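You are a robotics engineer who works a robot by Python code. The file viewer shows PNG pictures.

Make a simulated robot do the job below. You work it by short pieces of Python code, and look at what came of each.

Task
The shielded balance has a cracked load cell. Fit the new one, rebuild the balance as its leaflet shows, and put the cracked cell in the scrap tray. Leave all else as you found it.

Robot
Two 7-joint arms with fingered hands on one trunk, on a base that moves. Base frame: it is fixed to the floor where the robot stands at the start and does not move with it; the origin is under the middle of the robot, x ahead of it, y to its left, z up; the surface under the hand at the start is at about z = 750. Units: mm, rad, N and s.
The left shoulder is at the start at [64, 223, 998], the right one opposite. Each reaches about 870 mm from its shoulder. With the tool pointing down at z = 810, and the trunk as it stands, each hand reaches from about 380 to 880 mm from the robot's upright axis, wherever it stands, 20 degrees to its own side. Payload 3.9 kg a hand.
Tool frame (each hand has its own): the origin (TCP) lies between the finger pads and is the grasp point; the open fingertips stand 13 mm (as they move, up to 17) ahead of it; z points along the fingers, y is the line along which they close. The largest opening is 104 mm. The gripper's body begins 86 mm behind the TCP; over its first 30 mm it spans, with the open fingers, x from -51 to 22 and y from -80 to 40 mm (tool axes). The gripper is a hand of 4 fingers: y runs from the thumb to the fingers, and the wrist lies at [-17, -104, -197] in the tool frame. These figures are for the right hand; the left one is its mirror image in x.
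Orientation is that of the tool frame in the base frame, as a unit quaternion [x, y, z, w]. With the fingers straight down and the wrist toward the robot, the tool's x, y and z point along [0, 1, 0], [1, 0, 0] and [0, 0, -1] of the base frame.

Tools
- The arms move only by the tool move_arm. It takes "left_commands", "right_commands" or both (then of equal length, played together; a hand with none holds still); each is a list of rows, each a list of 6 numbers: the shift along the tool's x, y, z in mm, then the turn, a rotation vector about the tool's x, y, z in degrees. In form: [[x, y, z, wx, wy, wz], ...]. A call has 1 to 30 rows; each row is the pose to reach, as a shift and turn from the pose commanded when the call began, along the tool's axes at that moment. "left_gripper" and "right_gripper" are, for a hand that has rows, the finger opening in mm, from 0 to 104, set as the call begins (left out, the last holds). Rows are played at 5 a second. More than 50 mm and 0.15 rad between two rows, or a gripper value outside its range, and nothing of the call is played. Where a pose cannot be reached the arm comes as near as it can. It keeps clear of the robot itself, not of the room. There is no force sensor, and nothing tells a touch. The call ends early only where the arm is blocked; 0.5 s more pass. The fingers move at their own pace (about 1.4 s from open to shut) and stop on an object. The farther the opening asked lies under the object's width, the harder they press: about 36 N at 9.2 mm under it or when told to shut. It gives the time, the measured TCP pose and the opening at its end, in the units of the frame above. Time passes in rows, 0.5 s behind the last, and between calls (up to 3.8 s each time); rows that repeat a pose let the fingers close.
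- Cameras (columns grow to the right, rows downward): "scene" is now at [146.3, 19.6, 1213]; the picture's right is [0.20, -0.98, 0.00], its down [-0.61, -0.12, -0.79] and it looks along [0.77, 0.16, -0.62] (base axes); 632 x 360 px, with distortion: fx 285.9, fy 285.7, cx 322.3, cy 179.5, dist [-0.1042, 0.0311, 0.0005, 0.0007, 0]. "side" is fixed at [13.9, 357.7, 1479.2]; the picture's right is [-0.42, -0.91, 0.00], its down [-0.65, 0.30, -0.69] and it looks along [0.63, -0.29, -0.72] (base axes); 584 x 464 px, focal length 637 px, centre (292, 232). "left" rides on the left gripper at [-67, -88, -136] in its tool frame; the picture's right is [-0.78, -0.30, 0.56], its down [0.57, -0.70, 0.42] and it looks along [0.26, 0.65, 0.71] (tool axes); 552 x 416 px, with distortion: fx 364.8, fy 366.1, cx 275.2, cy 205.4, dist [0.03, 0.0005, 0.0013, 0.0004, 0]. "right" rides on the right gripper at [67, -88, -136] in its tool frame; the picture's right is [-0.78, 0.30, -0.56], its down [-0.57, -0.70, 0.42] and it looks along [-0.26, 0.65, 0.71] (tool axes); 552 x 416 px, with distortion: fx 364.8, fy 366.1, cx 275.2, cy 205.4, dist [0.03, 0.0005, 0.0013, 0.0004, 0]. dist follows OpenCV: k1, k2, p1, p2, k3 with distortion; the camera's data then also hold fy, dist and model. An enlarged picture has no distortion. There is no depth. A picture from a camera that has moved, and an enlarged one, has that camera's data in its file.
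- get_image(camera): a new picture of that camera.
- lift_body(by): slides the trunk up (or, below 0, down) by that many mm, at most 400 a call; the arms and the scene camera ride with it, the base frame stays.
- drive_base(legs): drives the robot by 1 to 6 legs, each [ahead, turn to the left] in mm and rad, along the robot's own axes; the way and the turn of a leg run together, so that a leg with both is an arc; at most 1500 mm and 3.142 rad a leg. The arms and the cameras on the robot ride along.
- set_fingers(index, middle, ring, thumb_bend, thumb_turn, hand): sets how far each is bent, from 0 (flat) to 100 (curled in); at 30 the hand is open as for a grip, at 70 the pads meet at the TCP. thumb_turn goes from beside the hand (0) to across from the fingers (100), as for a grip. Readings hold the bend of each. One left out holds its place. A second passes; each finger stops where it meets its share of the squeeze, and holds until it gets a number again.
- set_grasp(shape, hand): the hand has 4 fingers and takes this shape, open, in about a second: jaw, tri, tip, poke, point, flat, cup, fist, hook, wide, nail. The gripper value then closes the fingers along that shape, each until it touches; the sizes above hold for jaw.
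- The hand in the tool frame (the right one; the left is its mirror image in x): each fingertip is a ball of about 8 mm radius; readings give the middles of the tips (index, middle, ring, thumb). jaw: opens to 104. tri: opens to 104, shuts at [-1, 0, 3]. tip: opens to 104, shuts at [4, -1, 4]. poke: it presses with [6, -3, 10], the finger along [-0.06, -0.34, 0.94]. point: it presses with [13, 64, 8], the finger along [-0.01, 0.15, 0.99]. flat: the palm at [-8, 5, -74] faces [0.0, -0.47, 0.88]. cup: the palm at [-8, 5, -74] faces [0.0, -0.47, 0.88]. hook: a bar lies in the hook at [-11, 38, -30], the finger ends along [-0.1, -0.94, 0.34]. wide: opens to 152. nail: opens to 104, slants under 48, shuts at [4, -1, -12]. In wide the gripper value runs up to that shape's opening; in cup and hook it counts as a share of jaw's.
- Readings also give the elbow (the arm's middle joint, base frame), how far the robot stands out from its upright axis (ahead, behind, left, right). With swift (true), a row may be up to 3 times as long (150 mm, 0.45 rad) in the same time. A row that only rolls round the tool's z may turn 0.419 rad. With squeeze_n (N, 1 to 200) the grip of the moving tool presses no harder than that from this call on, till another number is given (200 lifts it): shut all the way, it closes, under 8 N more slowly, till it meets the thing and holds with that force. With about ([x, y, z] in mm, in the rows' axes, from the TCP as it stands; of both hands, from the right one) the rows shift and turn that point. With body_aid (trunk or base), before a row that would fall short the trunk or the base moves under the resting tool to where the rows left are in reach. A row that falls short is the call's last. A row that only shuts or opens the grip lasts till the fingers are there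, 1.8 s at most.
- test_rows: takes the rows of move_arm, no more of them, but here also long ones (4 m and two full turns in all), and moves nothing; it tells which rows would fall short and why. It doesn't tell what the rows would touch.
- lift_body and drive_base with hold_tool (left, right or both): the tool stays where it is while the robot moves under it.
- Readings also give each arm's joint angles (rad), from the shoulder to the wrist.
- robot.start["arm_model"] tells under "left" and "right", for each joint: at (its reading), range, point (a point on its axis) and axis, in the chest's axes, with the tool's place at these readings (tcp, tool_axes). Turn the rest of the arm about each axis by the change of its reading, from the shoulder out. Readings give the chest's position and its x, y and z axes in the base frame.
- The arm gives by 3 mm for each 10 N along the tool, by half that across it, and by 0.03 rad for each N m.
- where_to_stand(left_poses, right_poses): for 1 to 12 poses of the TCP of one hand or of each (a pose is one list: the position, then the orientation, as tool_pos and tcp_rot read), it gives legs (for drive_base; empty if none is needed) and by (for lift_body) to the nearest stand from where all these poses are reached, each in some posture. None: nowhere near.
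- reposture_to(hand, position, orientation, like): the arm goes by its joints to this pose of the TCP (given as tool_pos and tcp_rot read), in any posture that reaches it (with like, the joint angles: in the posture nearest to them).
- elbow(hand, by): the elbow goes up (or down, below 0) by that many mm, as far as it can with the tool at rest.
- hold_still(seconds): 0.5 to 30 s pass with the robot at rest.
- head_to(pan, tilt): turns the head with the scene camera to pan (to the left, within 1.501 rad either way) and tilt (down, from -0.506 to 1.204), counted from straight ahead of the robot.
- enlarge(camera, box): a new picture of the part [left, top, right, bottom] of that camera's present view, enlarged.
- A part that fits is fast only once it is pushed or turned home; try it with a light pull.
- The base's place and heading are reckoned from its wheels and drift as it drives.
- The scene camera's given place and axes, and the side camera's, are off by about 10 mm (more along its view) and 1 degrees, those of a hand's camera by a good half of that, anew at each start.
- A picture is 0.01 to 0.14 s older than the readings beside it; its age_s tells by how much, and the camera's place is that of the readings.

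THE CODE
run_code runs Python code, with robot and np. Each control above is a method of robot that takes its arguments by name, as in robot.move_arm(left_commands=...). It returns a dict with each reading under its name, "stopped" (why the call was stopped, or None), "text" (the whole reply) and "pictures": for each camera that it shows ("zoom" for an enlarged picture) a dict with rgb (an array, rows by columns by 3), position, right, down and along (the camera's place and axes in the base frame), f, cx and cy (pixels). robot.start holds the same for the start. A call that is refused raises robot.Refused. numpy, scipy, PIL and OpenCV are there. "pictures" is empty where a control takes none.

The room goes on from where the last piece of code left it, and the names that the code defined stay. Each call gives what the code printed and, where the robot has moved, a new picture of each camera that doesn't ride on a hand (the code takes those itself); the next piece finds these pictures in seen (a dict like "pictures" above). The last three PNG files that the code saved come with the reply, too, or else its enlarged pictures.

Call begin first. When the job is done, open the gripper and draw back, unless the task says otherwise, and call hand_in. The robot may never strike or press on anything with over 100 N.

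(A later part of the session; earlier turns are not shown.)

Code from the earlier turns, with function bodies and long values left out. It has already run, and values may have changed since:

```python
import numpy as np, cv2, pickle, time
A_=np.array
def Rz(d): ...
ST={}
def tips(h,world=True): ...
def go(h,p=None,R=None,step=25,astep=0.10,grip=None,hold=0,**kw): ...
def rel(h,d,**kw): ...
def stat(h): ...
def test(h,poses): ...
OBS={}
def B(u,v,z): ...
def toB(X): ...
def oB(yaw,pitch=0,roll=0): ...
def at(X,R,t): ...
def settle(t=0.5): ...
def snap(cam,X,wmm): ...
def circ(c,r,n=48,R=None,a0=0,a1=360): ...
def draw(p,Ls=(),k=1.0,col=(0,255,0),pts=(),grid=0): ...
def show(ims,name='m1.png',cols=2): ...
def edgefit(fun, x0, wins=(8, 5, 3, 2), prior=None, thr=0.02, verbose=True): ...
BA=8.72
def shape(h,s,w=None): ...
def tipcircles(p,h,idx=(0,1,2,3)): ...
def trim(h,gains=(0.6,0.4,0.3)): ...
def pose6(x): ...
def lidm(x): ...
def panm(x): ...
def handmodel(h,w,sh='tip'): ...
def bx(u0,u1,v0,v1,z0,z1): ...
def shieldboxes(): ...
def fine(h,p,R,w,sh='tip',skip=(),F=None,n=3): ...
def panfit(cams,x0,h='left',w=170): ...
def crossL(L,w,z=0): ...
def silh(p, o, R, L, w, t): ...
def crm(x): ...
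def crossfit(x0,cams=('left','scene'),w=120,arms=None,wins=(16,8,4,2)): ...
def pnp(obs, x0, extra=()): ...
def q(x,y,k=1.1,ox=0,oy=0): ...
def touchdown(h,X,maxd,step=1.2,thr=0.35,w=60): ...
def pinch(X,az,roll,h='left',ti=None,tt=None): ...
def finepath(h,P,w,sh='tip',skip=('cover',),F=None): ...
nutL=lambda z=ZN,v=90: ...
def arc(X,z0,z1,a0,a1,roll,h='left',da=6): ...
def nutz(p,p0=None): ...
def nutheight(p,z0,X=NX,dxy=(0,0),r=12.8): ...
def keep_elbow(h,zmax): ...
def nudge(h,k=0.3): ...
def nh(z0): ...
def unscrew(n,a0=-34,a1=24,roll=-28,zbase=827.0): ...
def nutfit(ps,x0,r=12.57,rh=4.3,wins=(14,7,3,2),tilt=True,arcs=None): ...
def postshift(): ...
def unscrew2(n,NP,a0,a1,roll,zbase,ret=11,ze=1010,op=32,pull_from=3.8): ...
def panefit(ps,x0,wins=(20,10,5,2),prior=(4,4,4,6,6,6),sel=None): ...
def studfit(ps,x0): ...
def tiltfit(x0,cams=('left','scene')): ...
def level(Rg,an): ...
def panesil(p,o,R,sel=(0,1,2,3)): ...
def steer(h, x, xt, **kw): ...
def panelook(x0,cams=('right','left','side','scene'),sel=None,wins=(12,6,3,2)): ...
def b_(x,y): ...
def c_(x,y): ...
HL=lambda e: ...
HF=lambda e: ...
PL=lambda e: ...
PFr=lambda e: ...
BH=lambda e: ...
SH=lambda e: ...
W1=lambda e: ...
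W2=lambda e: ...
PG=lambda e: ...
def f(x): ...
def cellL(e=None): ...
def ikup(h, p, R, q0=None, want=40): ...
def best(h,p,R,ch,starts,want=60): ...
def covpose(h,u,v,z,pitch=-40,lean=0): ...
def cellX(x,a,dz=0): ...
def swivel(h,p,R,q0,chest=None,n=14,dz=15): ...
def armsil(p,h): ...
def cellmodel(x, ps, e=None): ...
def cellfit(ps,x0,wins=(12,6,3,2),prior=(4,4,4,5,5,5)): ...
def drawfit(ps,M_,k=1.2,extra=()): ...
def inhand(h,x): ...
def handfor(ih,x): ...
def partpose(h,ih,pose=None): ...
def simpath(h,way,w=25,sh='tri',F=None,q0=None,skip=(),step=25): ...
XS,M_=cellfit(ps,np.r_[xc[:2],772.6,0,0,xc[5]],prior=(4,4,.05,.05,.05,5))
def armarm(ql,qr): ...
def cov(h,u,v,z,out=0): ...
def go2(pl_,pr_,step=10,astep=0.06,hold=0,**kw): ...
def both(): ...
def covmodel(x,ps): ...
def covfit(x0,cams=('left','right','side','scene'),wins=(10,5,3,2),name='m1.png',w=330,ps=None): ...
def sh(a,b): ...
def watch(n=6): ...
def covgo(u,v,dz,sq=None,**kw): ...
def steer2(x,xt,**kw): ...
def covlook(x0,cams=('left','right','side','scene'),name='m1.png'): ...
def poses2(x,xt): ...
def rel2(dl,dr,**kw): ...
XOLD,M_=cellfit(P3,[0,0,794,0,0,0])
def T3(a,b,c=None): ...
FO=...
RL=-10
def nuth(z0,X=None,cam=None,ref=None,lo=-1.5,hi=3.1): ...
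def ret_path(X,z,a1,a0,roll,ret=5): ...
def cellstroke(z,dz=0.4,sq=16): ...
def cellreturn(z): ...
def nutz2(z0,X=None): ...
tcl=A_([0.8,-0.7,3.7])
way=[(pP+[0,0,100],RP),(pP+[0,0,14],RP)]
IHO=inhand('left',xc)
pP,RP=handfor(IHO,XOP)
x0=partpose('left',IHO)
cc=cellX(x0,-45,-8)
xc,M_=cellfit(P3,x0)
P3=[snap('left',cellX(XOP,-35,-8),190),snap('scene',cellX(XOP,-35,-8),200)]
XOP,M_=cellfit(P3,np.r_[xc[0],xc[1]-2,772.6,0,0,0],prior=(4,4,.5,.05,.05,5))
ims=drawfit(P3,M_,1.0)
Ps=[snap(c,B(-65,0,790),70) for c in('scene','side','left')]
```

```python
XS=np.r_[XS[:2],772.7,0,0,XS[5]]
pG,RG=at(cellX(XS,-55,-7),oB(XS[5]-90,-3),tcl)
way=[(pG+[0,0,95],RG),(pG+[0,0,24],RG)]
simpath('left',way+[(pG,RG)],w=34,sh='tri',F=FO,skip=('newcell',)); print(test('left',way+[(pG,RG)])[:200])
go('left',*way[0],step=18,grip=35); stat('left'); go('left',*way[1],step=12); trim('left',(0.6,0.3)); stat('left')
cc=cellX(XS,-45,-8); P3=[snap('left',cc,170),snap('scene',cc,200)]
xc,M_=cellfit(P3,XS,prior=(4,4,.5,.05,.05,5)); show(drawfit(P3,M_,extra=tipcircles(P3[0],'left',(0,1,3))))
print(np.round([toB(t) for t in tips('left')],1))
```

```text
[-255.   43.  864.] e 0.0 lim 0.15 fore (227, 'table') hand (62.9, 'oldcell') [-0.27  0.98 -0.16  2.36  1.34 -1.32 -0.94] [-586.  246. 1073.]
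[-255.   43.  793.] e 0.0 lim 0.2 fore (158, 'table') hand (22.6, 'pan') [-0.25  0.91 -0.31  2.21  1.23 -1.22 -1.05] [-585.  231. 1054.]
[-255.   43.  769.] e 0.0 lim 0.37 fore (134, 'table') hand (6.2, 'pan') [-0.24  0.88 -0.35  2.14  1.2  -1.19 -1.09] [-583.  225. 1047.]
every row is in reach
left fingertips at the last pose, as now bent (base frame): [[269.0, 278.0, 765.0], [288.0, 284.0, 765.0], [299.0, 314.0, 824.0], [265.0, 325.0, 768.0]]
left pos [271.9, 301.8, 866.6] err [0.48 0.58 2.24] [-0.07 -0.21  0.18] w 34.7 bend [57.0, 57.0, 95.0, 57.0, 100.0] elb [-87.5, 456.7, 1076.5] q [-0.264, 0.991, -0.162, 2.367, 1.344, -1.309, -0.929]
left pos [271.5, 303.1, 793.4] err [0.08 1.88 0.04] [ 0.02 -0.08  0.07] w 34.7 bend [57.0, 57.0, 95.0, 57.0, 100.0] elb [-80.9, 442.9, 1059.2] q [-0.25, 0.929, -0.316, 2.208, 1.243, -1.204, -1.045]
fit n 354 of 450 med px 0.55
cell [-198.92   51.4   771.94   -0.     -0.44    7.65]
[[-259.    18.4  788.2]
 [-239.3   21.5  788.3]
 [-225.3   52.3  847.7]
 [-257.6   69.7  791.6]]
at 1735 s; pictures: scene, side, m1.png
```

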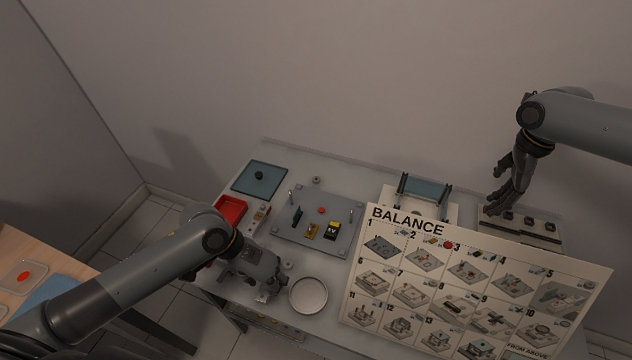

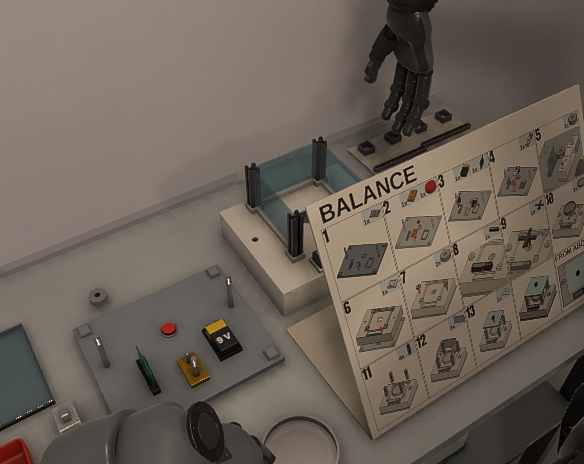

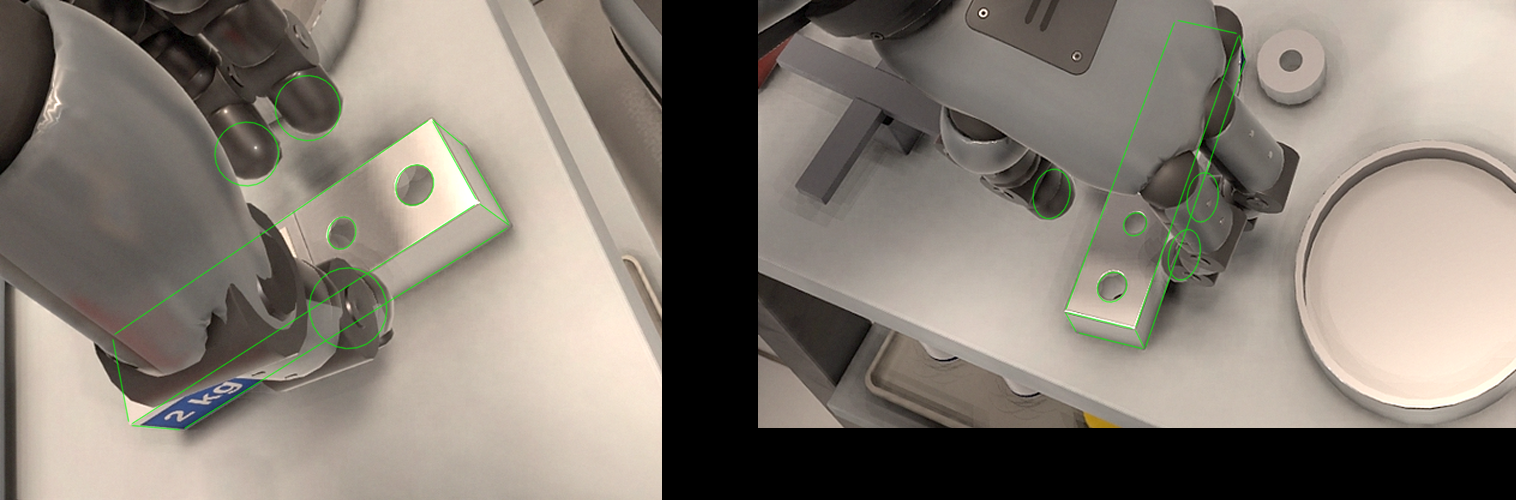

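```python
go('left',pG+[0,0,0.5],RG,step=6); trim('left',(0.5,)); print(np.round([toB(t) for t in tips('left')],1))
go('left',grip=0,squeeze_n=24); settle(); print(ST['left_width'])
IHN=inhand('left',XS)
rel('left',[0,0,12],step=3); rel('left',[0,0,70],step=15); FO.pop('newcell'); OBS.pop('newcell')
XT=A_([-1.2,0.4,793.5,0,0,0.])
pI,RI=handfor(IHN,XT)
go('left',pI+[0,0,68],RI,step=15); go('left',pI+[0,0,48],RI,step=10); keep_elbow('left',1050); trim('left',(0.6,0.3)); stat('left')
def celllook(x0,cams=('left','scene','side'),wins=(12,6,3,2),name='m1.png',extra=()):
    cc=cellX(x0,-50,-12); ps=[snap(c,cc,150) for c in cams]; x,M_=cellfit(ps,x0,wins=wins)
    o,R=pose6(x); print('stud hole bottom',np.round(toB(o+R@[-74.7,0,-21]),2),'pin hole bottom',np.round(toB(o+R@[-52.7,0,-21]),2))
    show(drawfit(ps,M_,1.2,extra),name); return x
xc=celllook(partpose('left',IHN))
```

```text
[[-258.8   17.   764.3]
 [-239.2   20.2  764.4]
 [-225.1   51.1  823.8]
 [-257.5   68.4  767.7]]
20.8
left pos [473.4, 288.6, 837.7] err [ 0.17 -0.02 -0.96] [-0.36  0.09  0.12] w 19.5 bend [63.0, 63.0, 100.0, 61.0, 100.0] elb [127.8, 426.0, 1047.8] q [0.487, 0.686, -0.536, 1.628, 1.365, -1.41, -1.094]
fit n 505 of 675 med px 0.68
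cell [ -1.71   1.14 838.93   0.62   1.93   0.71]
stud hole bottom [-77.08   0.42 820.45] pin hole bottom [-55.09   0.7  819.71]
at 1748 s; pictures: scene, side, m1.png
```

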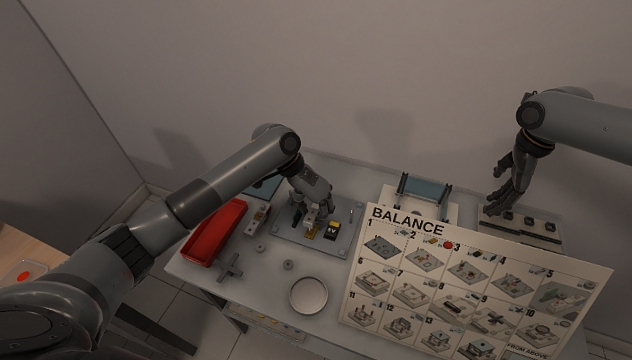

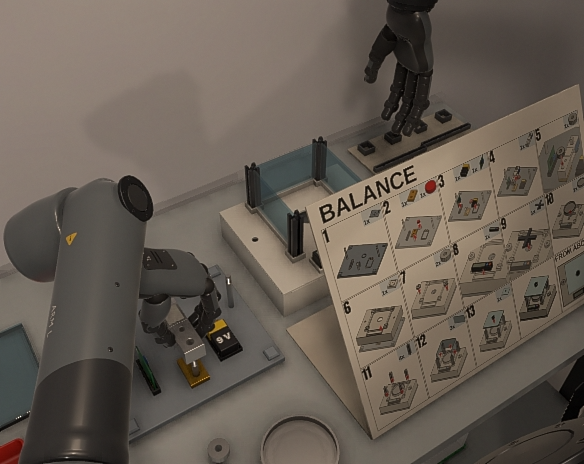

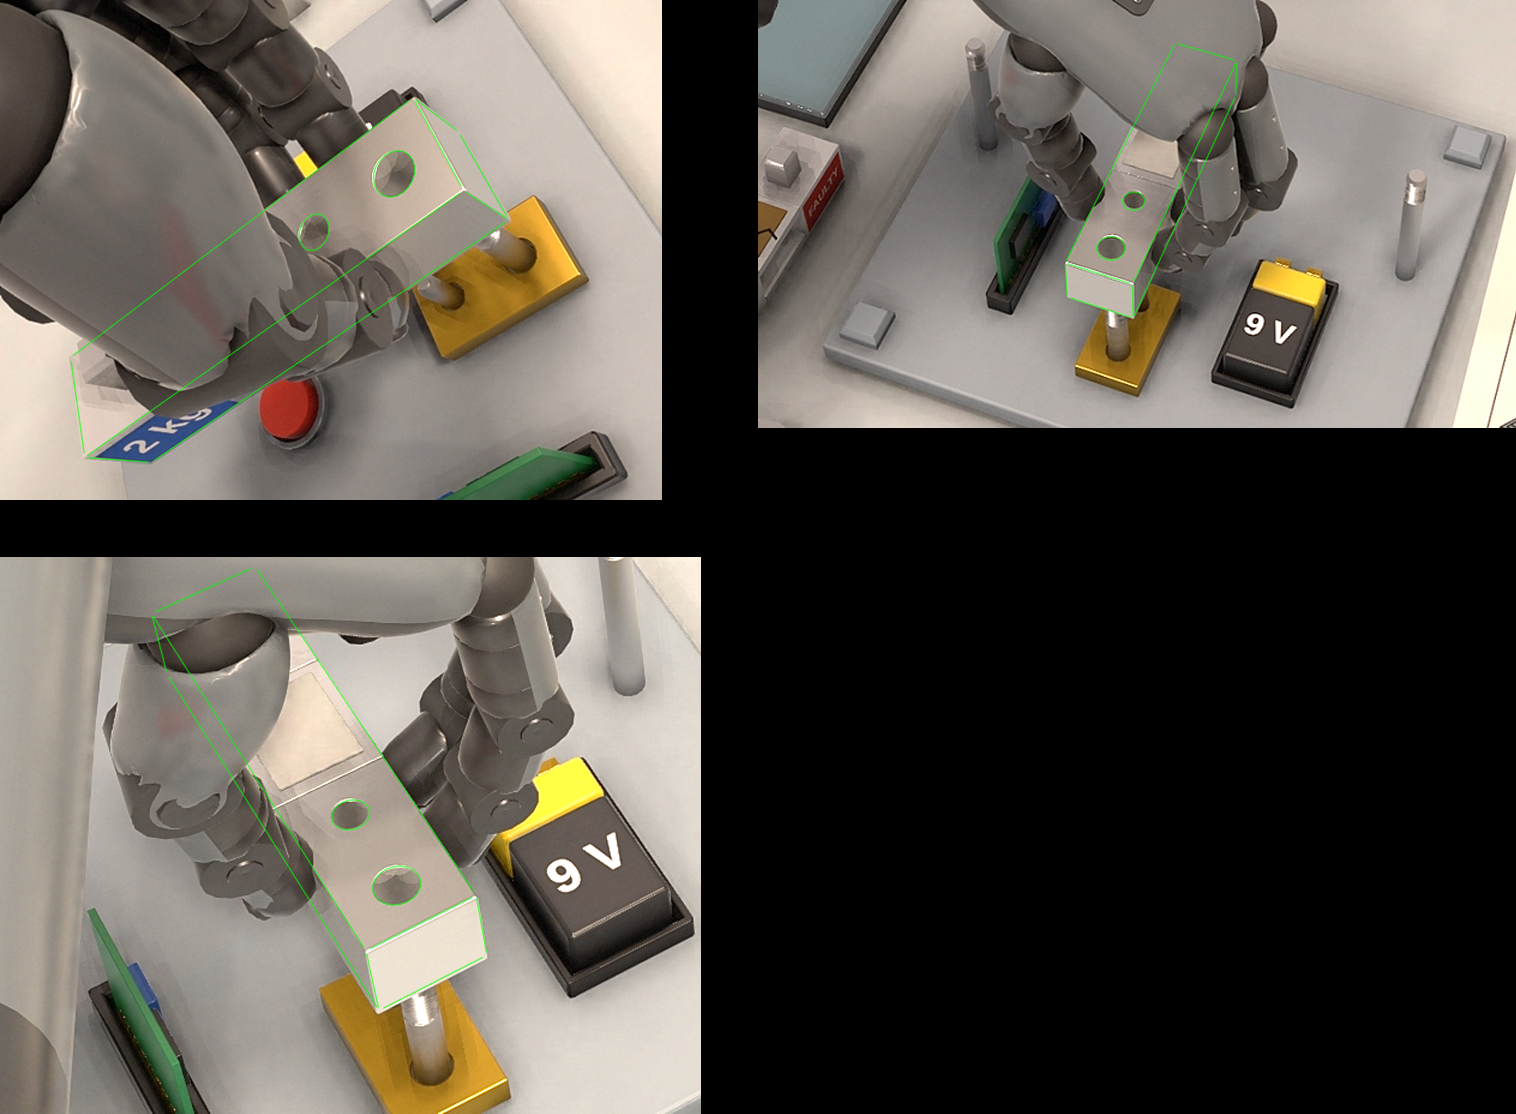

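```python
def up(x,dz): return A_(x,float)+[0,0,dz,0,0,0]
steer('left',xc,up(XT,37),step=3,astep=0.01); settle(); xc=celllook(up(XT,37),name='m0.png')
steer('left',xc,up(XT,36),step=3,astep=0.01); settle(); xc=celllook(up(XT,36)); stat('left')
```

```text
fit n 485 of 675 med px 0.84
cell [ -0.65  -2.13 829.44   2.01   0.65  -1.81]
stud hole bottom [-75.53   0.95 809.34] pin hole bottom [-53.55   0.26 809.08]
fit n 506 of 675 med px 0.79
cell [ -2.15   1.18 828.92  -0.87  -0.07   1.13]
stud hole bottom [-76.81  -0.62 807.84] pin hole bottom [-54.81  -0.18 807.86]
left pos [473.1, 288.0, 827.0] err [-0.02 -1.26 -0.79] [-0.15  0.11 -0.39] w 19.9 bend [63.0, 63.0, 100.0, 61.0, 100.0] elb [111.9, 422.6, 1042.9] q [0.438, 0.684, -0.515, 1.637, 1.367, -1.349, -1.143]
at 1752 s; pictures: scene, side, m0.png, m1.png
```

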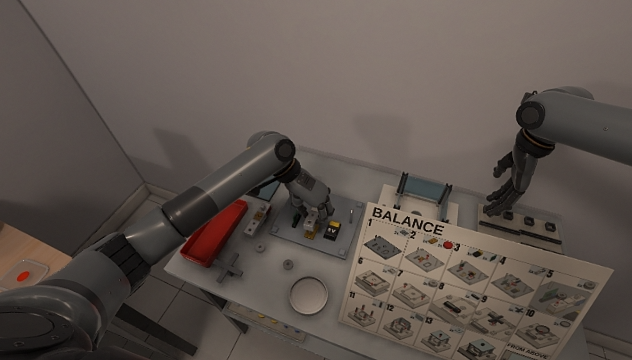

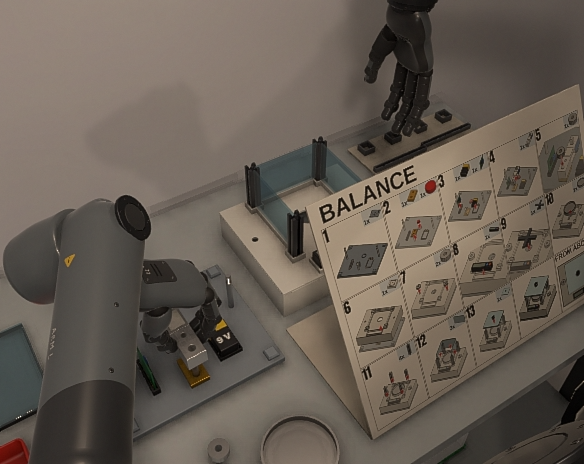

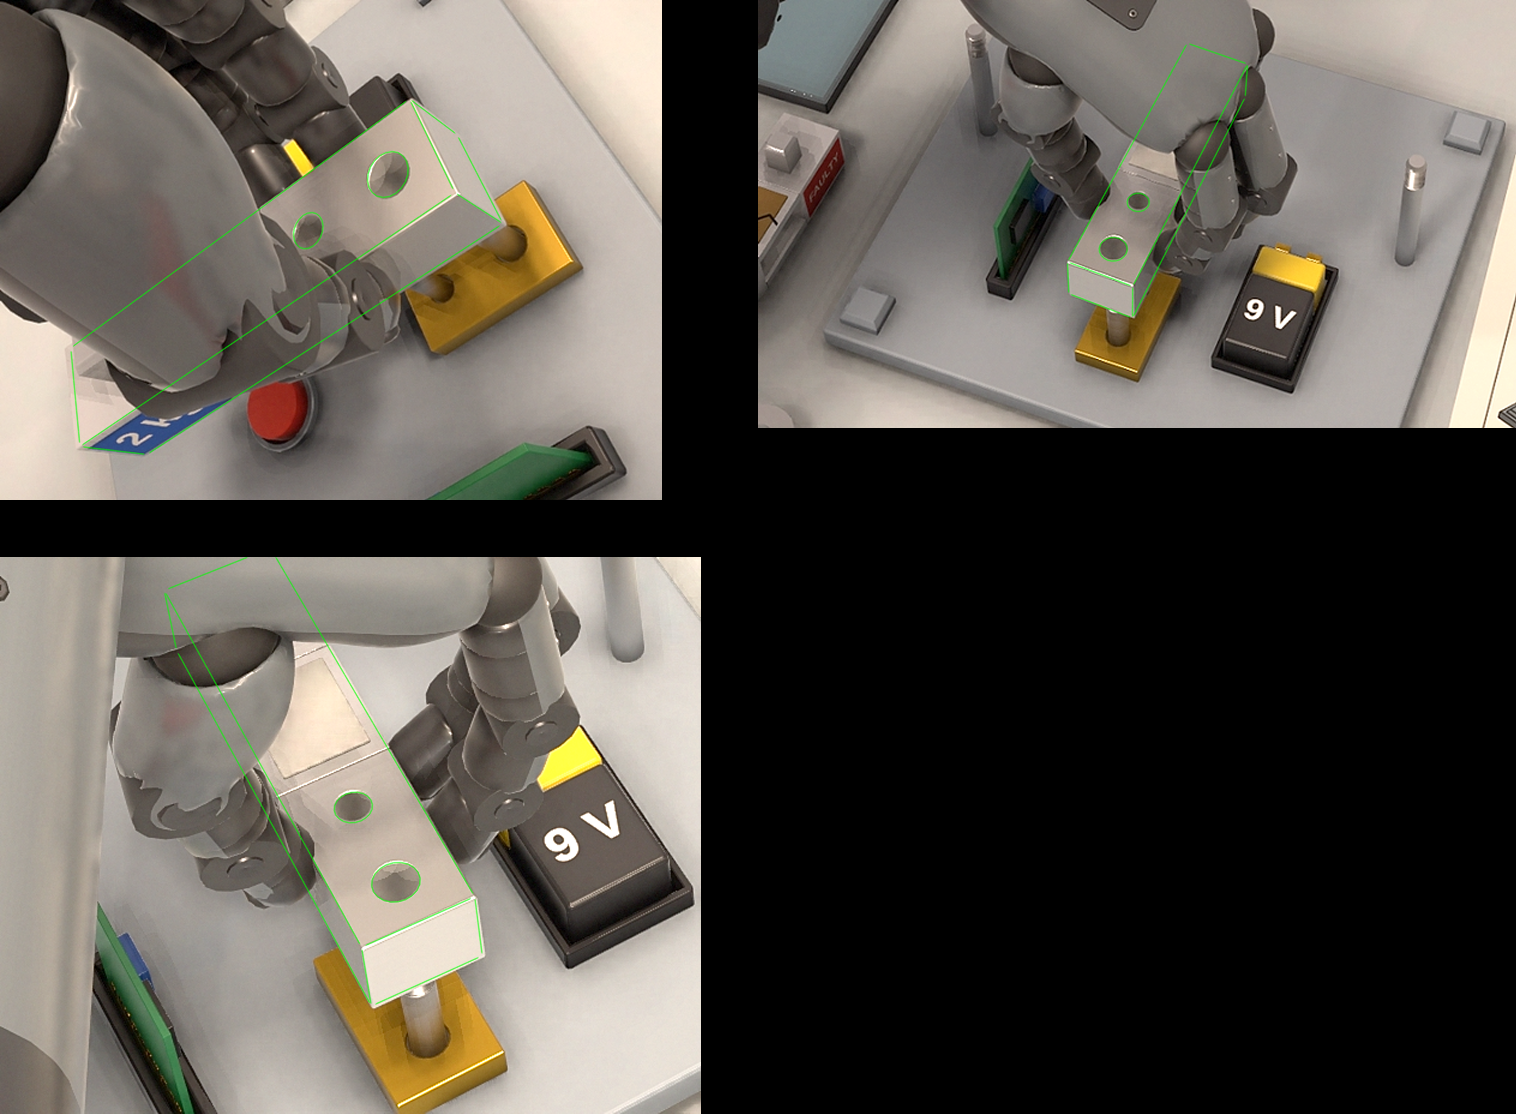

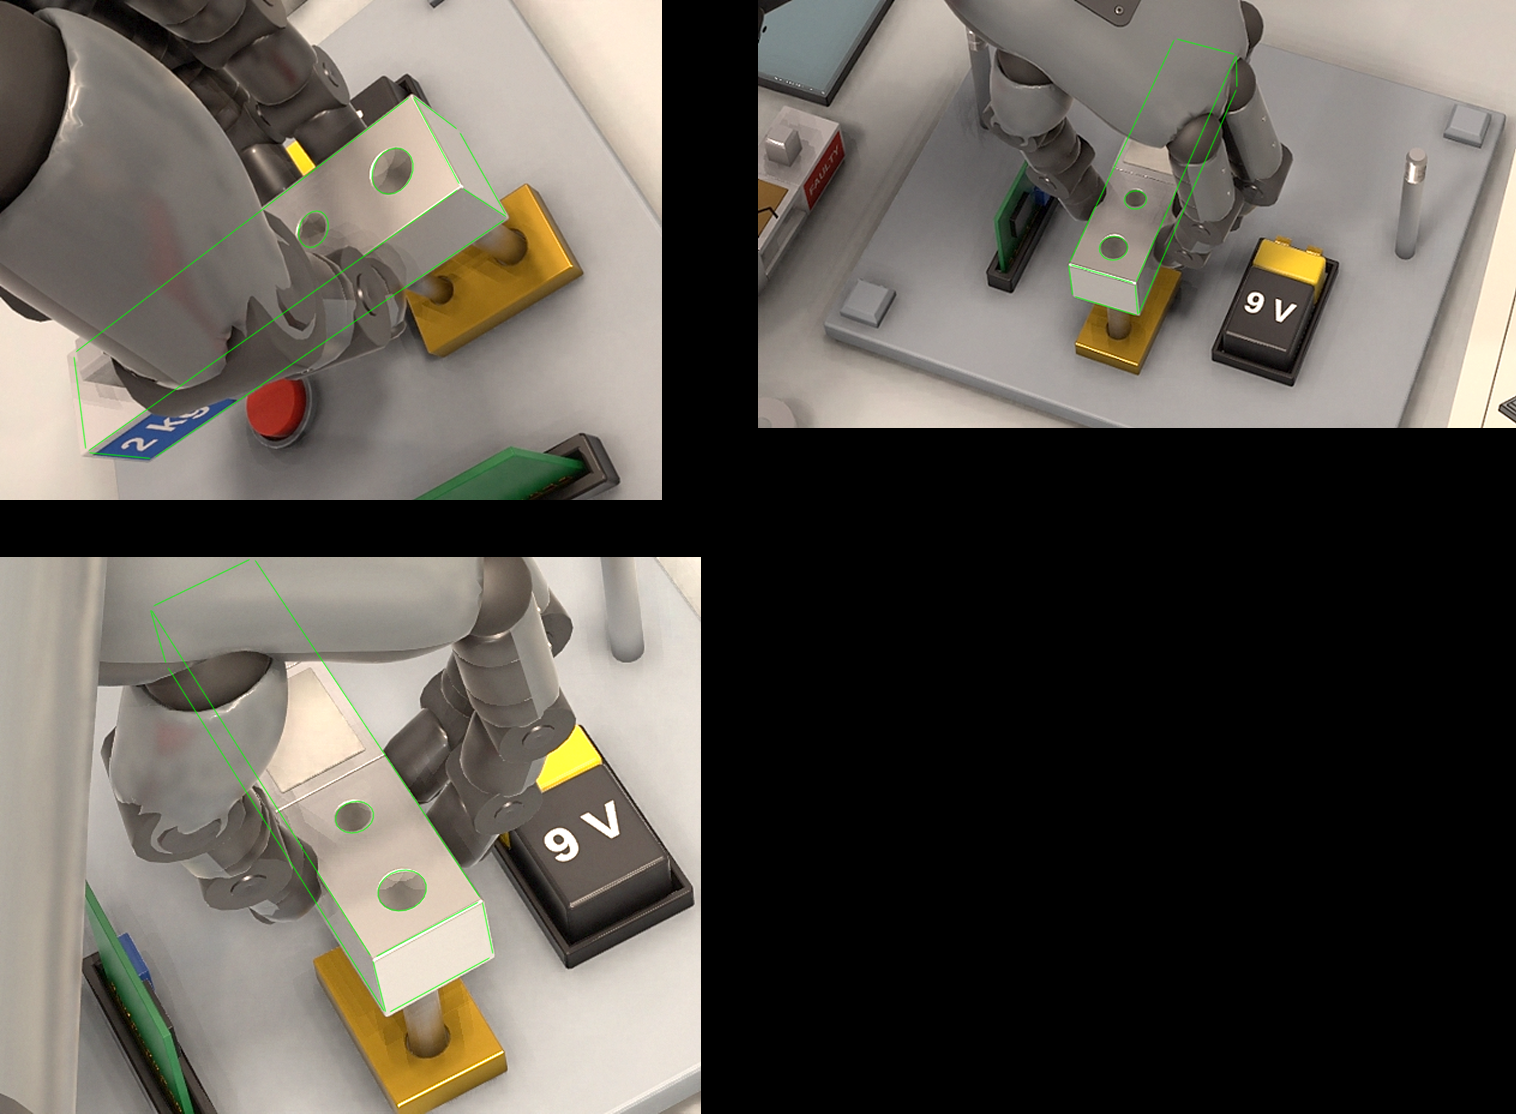

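```python
xm=0.5*(xc+up(XT,36))
steer('left',xm,up(XT,35)); rel('left',[0,0,-8],step=1.5); settle(); xc=celllook(up(XT,27)); stat('left')
```

```text
fit n 486 of 675 med px 0.74
cell [ -2.27   2.15 819.57  -1.24  -0.01   0.93]
stud hole bottom [-76.95   0.48 798.58] pin hole bottom [-54.95   0.84 798.58]
left pos [472.2, 290.1, 817.6] err [-1.36  0.6  -1.51] [-0.11  0.06 -0.05] w 19.6 bend [63.0, 63.0, 100.0, 61.0, 100.0] elb [111.5, 424.6, 1043.0] q [0.438, 0.677, -0.527, 1.618, 1.358, -1.34, -1.161]
at 1754 s; pictures: scene, side, m1.png
```

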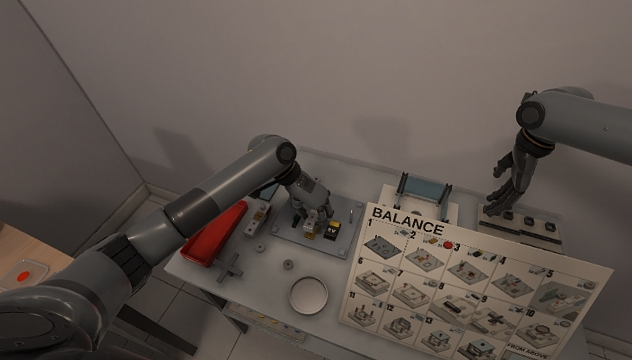

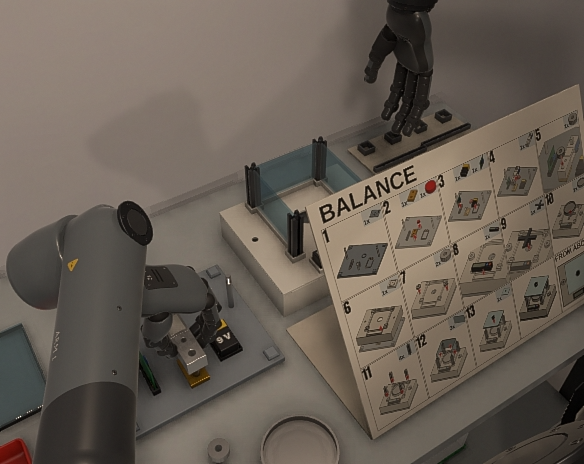

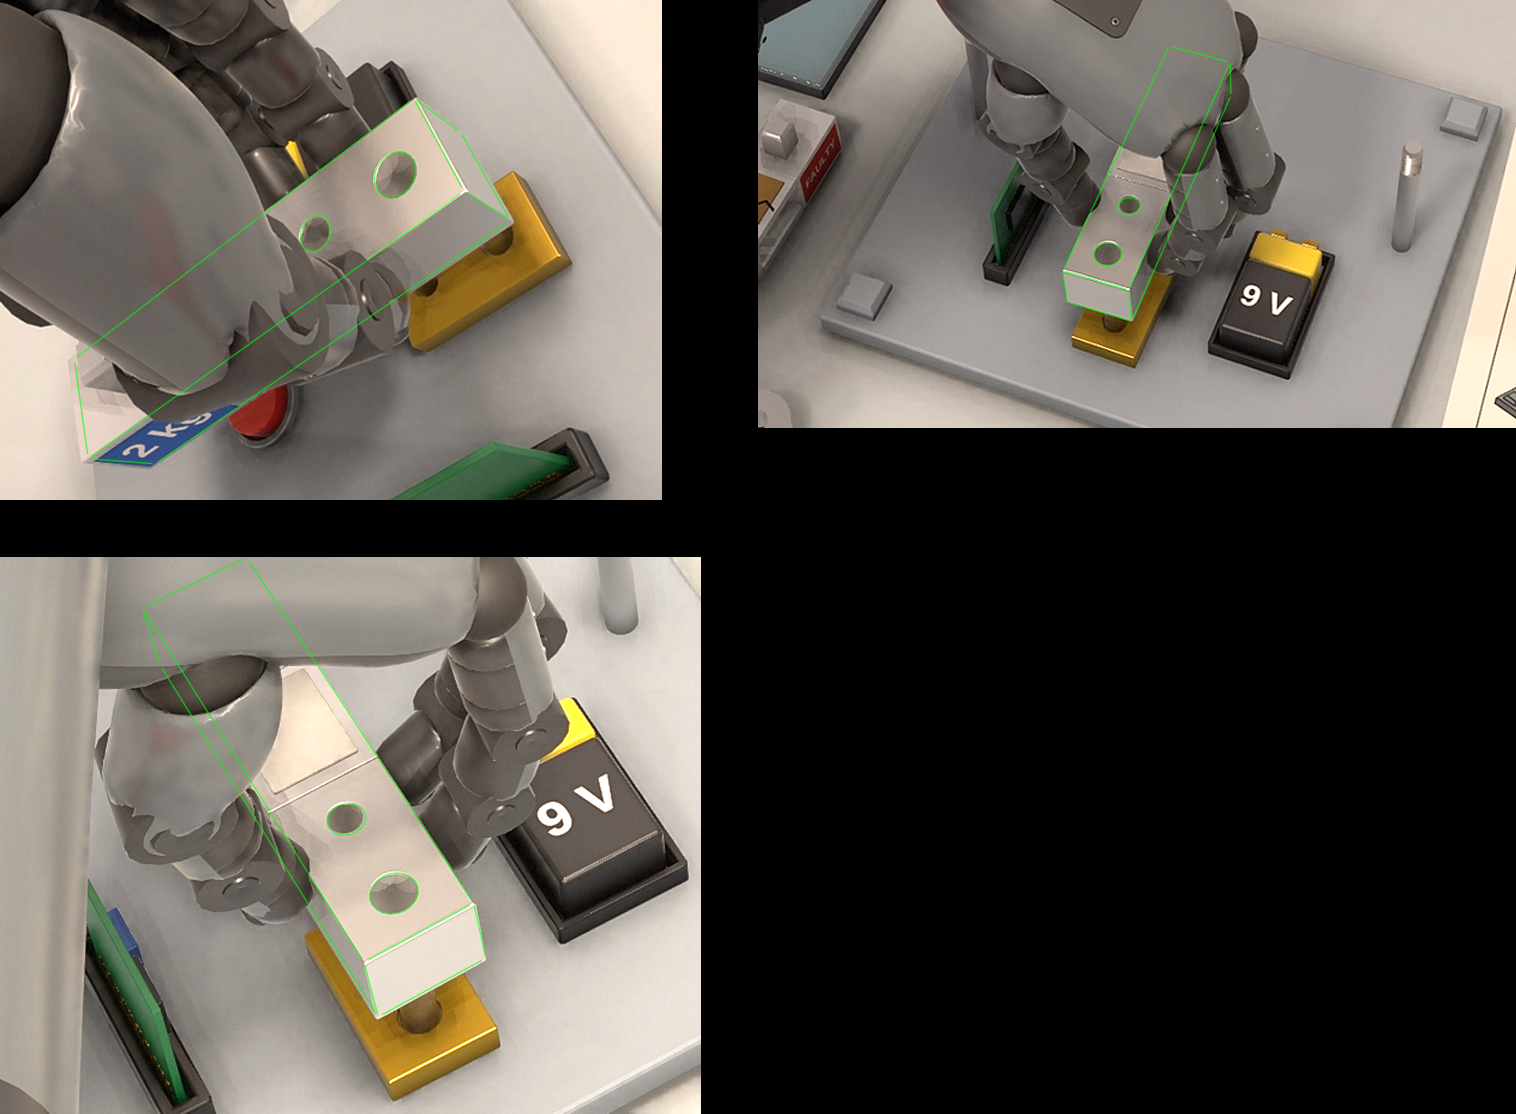

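```python
xm=0.5*(xc+up(XT,26)); steer('left',xm,up(XT,24)); rel('left',[0,0,-13],step=2); settle(); xc=celllook(up(XT,11),name='m0.png'); stat('left')
if xc[2]<806.5 and abs(xc[4])<3:
    rel('left',[0,0,-(xc[2]-793.2)],step=1.8); settle(); xc=celllook(XT); stat('left')
```

```text
fit n 473 of 675 med px 0.87
cell [ -0.96   1.36 805.59   0.22  -0.4    0.26]
stud hole bottom [-75.51   1.1  784.07] pin hole bottom [-53.51   1.2  784.22]
left pos [473.4, 289.4, 803.1] err [-0.75  0.24 -0.97] [-0.01 -0.21 -0.15] w 19.5 bend [63.0, 63.0, 100.0, 61.0, 100.0] elb [117.0, 418.2, 1036.0] q [0.442, 0.661, -0.548, 1.581, 1.34, -1.323, -1.189]
fit n 502 of 675 med px 0.75
cell [ -1.82   1.03 794.82  -0.29  -0.44   0.22]
stud hole bottom [-76.35   0.63 773.24] pin hole bottom [-54.35   0.72 773.41]
left pos [472.3, 289.1, 791.7] err [-1.85 -0.06  0.02] [ 0.11 -0.2  -0.14] w 19.5 bend [63.0, 63.0, 100.0, 61.0, 100.0] elb [113.9, 414.6, 1037.5] q [0.438, 0.649, -0.559, 1.555, 1.333, -1.306, -1.208]
at 1760 s; pictures: scene, side, m0.png, m1.png
```

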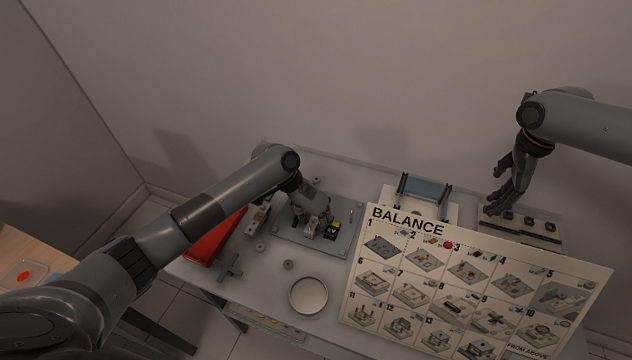

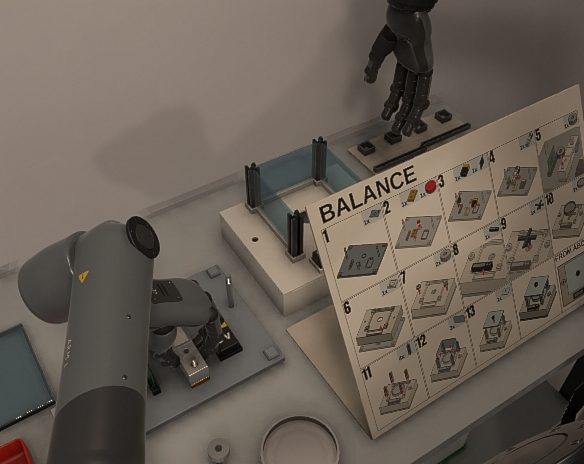

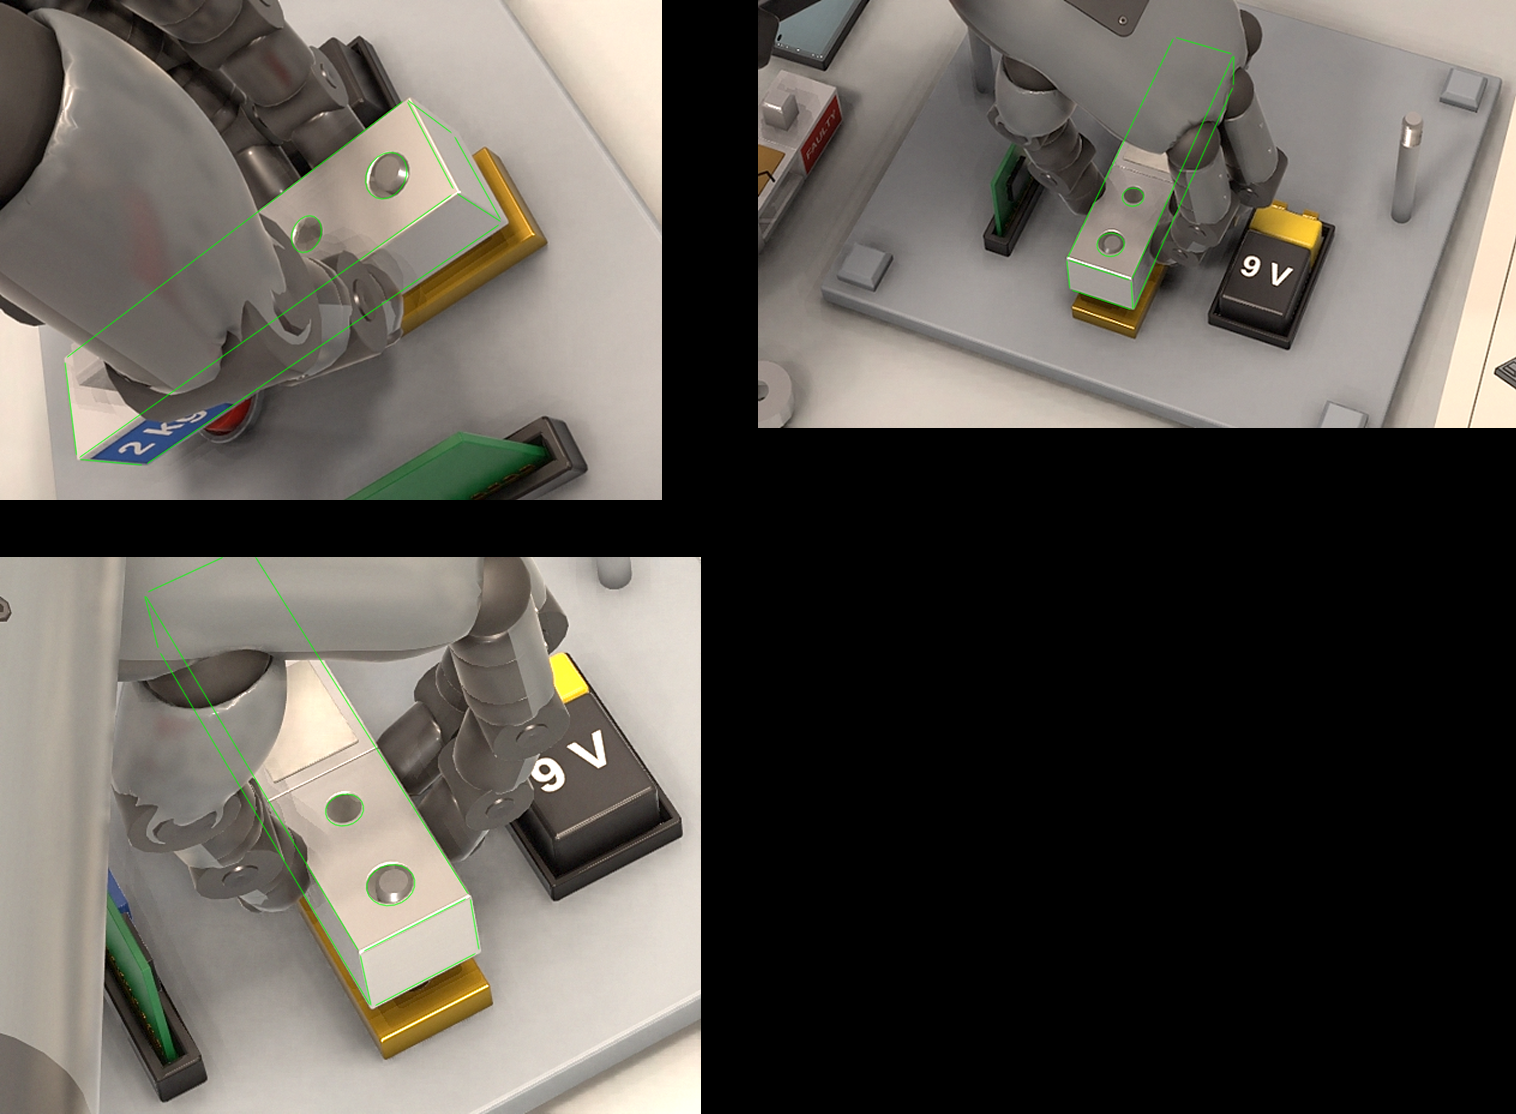

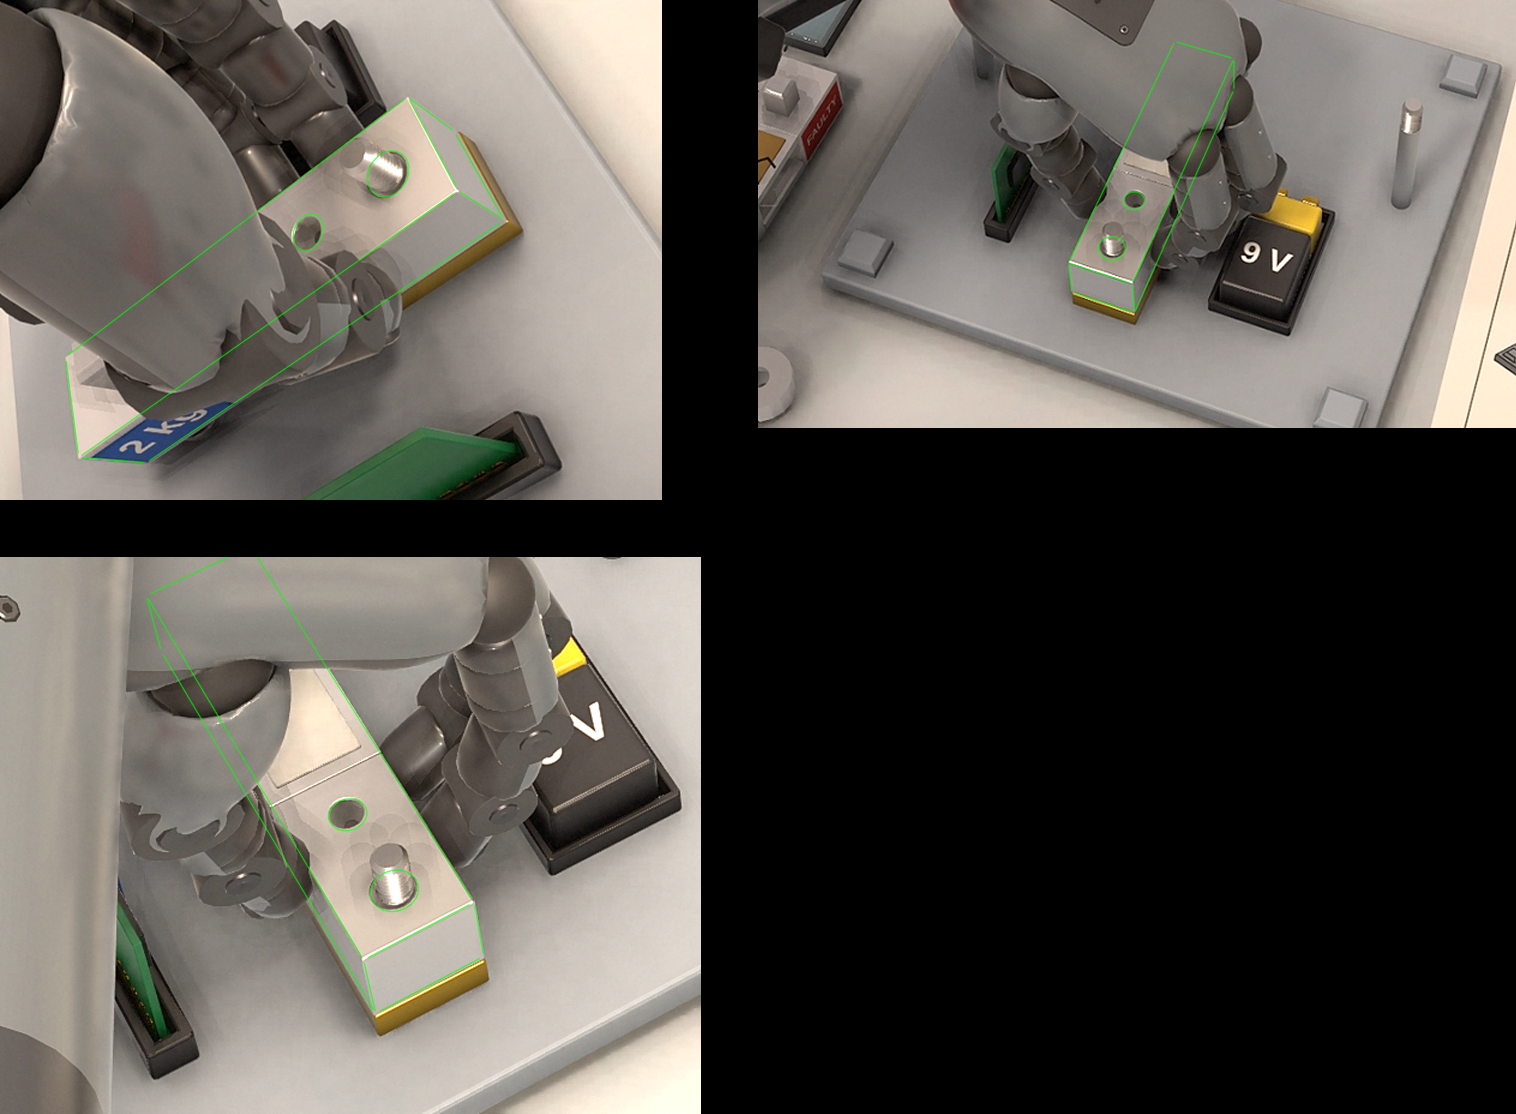

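```python
rel('left',Rz(BA)@[0.7,-0.7,-1.9],step=1); settle(); go('left',grip=30,hold=2); rel('left',[0,0,25],step=5); rel('left',[0,0,65],step=15); settle()
P3=[snap('left',B(-32,0,790),170),snap('scene',B(-32,0,790),190),snap('side',B(-32,0,790),170)]
XIN,M_=cellfit(P3,XT); print('old',np.round(XOLD,2)); show(drawfit(P3,M_,1.2))
FO['cell']=bx(-88,22,-12.6,12.6,772,793.6); FO['peg']=bx(-7,5,-6,6,793,809)
```

```text
fit n 562 of 675 med px 0.64
cell [ -1.25   1.13 794.25  -1.92   0.32   0.38]
old [ -1.32   0.66 793.51   0.68  -0.93   0.26]
at 1766 s; pictures: scene, side, m1.png
```

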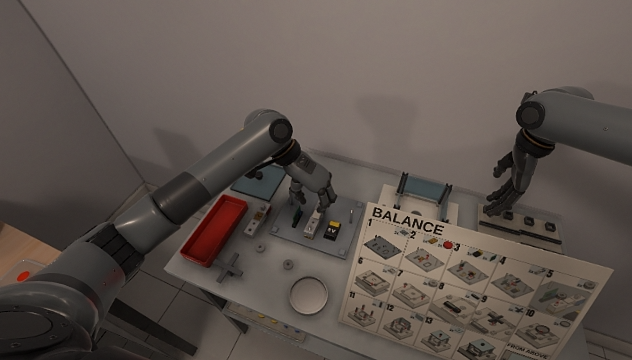

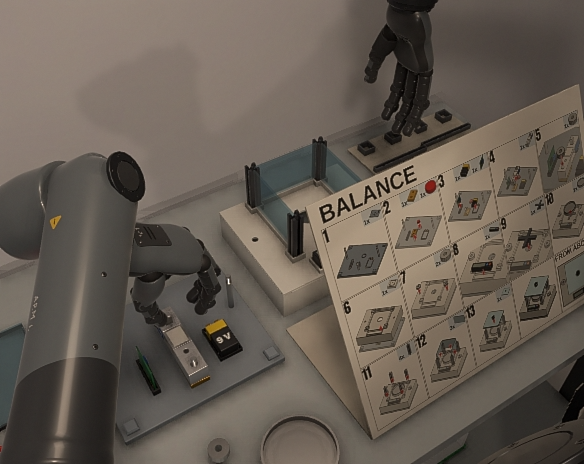

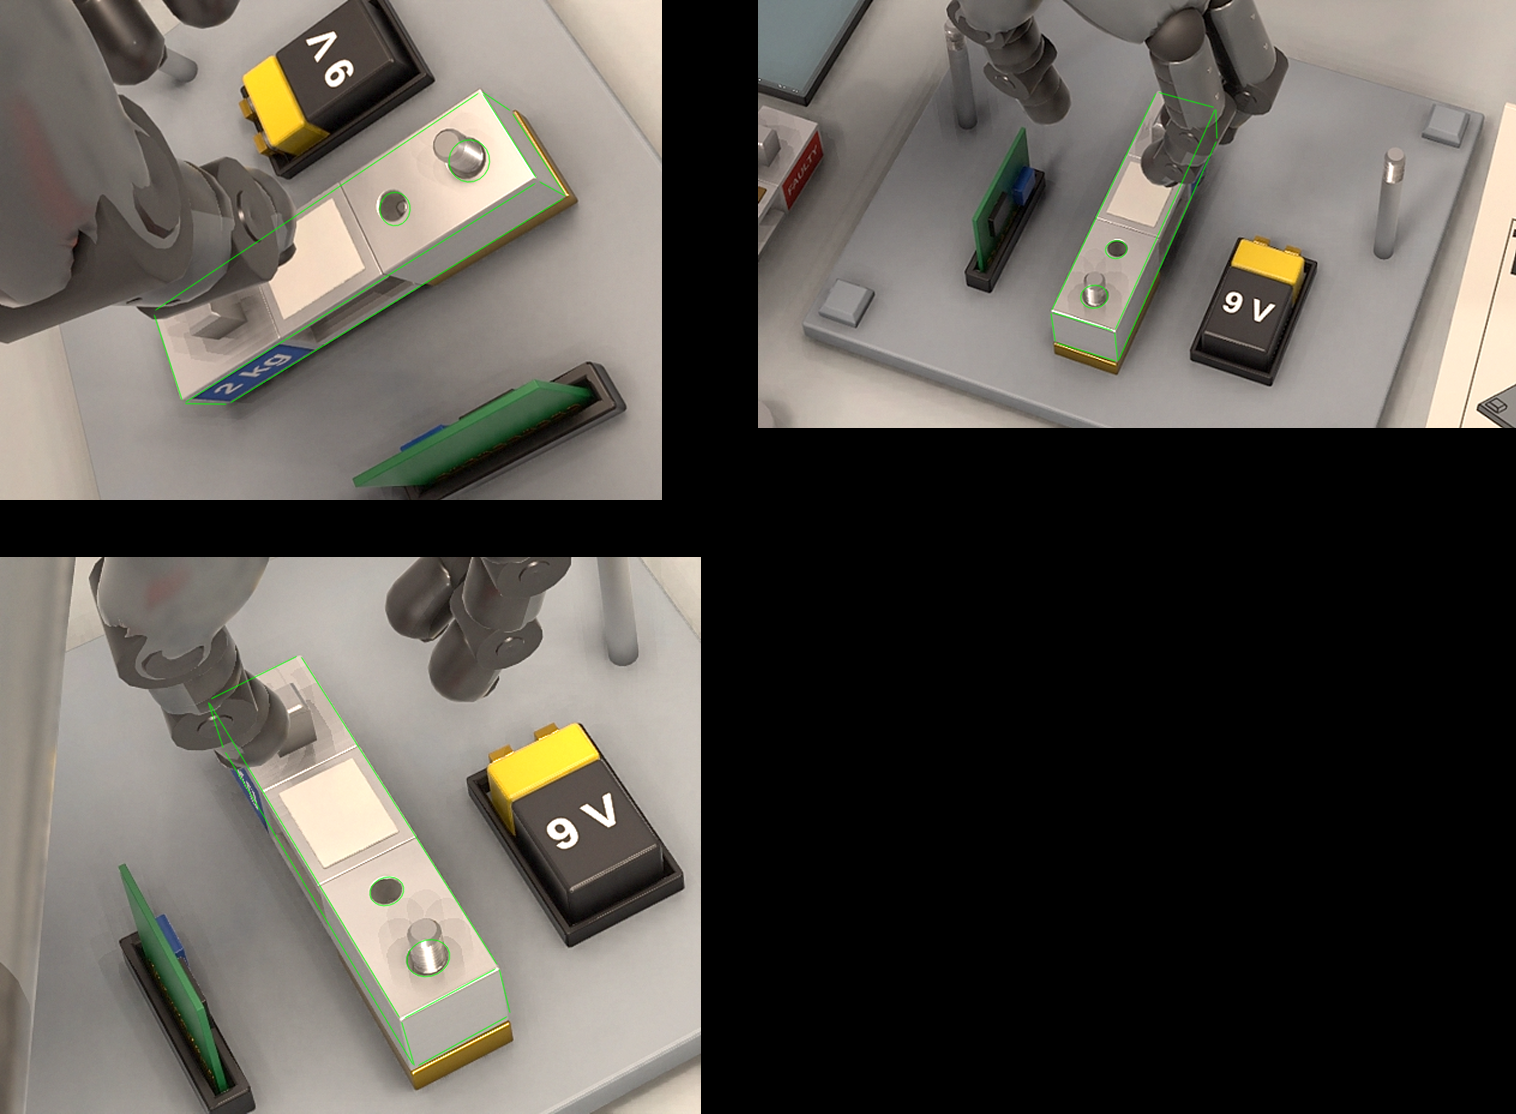

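```python
shape('left','tip',34)
XNt=B(119,59.5,765)
AZp=-50
way=[pinch([XNt[0],XNt[1],870],AZp,RL),pinch([XNt[0],XNt[1],790],AZp,RL),pinch([XNt[0],XNt[1],761.3],AZp,RL)]
simpath('left',way,w=34,sh='tip',F=FO,skip=('nutC',)); print(test('left',way)[:100])
go('left',*way[0],step=18); go('left',*way[1],step=14); trim('left',(0.6,0.3)); stat('left')
def nutlook(x0,cams=('left','scene'),tilt=False,wins=(24,12,6,3,2),name='m1.png',w=70,pr=None):
    ps=[snap(c,B(*x0[:3]),w) for c in cams]
    def m(x):
        o,R=pose6(np.r_[x,0]); return [(p,circ(o,r,n,R)) for p in ps for r,n in((4.3,28),(12.57,40))]
    x=edgefit(m,A_(x0,float),wins=wins,prior=pr or [4,4,4]+([8,8] if tilt else [.01,.01]),thr=0.012); print('nut',np.round(x,2))
    show(drawfit(ps,m(x),1.1),name,cols=2); return x
xn=nutlook([119,59.5,764,0,0]); print(np.round([toB(t) for t in tips('left')[[0,3]]],1))
```

```text
[123.  62. 873.] e 0.0 lim 0.6 fore (117, 'wall') hand (44.6, 'studL') [ 0.91  0.49 -0.45  0.82  1.27 -1.14 -0.62] [-274.  125. 1110.]
[123.  62. 793.] e 6.9 lim 0.33 fore (117, 'wall') hand (21.3, 'plate') [ 1.05  0.37 -0.7   0.36  1.59 -0.94 -0.92] [-248.   81. 1131.]
[123.  62. 764.] e 15.7 lim 0.33 fore (125, 'table') hand (8.8, 'plate') [ 1.01  0.36 -0.7   0.36  1.59 -0.87 -0.94] [-253.   79. 1119.]
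left hand would fall short: row 2, 3 (row 2: the arm is stretched; short by 25.0 mm and 0.0 rad; the
left hand would fall short: row 5, 6 (row 5: the arm is stretched; short by 7.0 mm and 0.0 rad; the last pose is in reach with the trunk moved by -50.0 mm; with body_aid the robot looks for a place from which the rows are in reach)
left fingertips at the last pose, as now bent (base frame): [[656.0, 358.0, 790.0], [647.0, 396.0, 835.0], [654.0, 415.0, 840.0], [618.0, 390.0, 789.0]]
Traceback (most recent call last):
  File "code172", line 6, in <module>
    go('left',*way[0],step=18); go('left',*way[1],step=14); trim('left',(0.6,0.3)); stat('left')
                                ~~^^^^^^^^^^^^^^^^^^^^^^^^
Halt: not in reach
at 1772 s; pictures: scene, side
```

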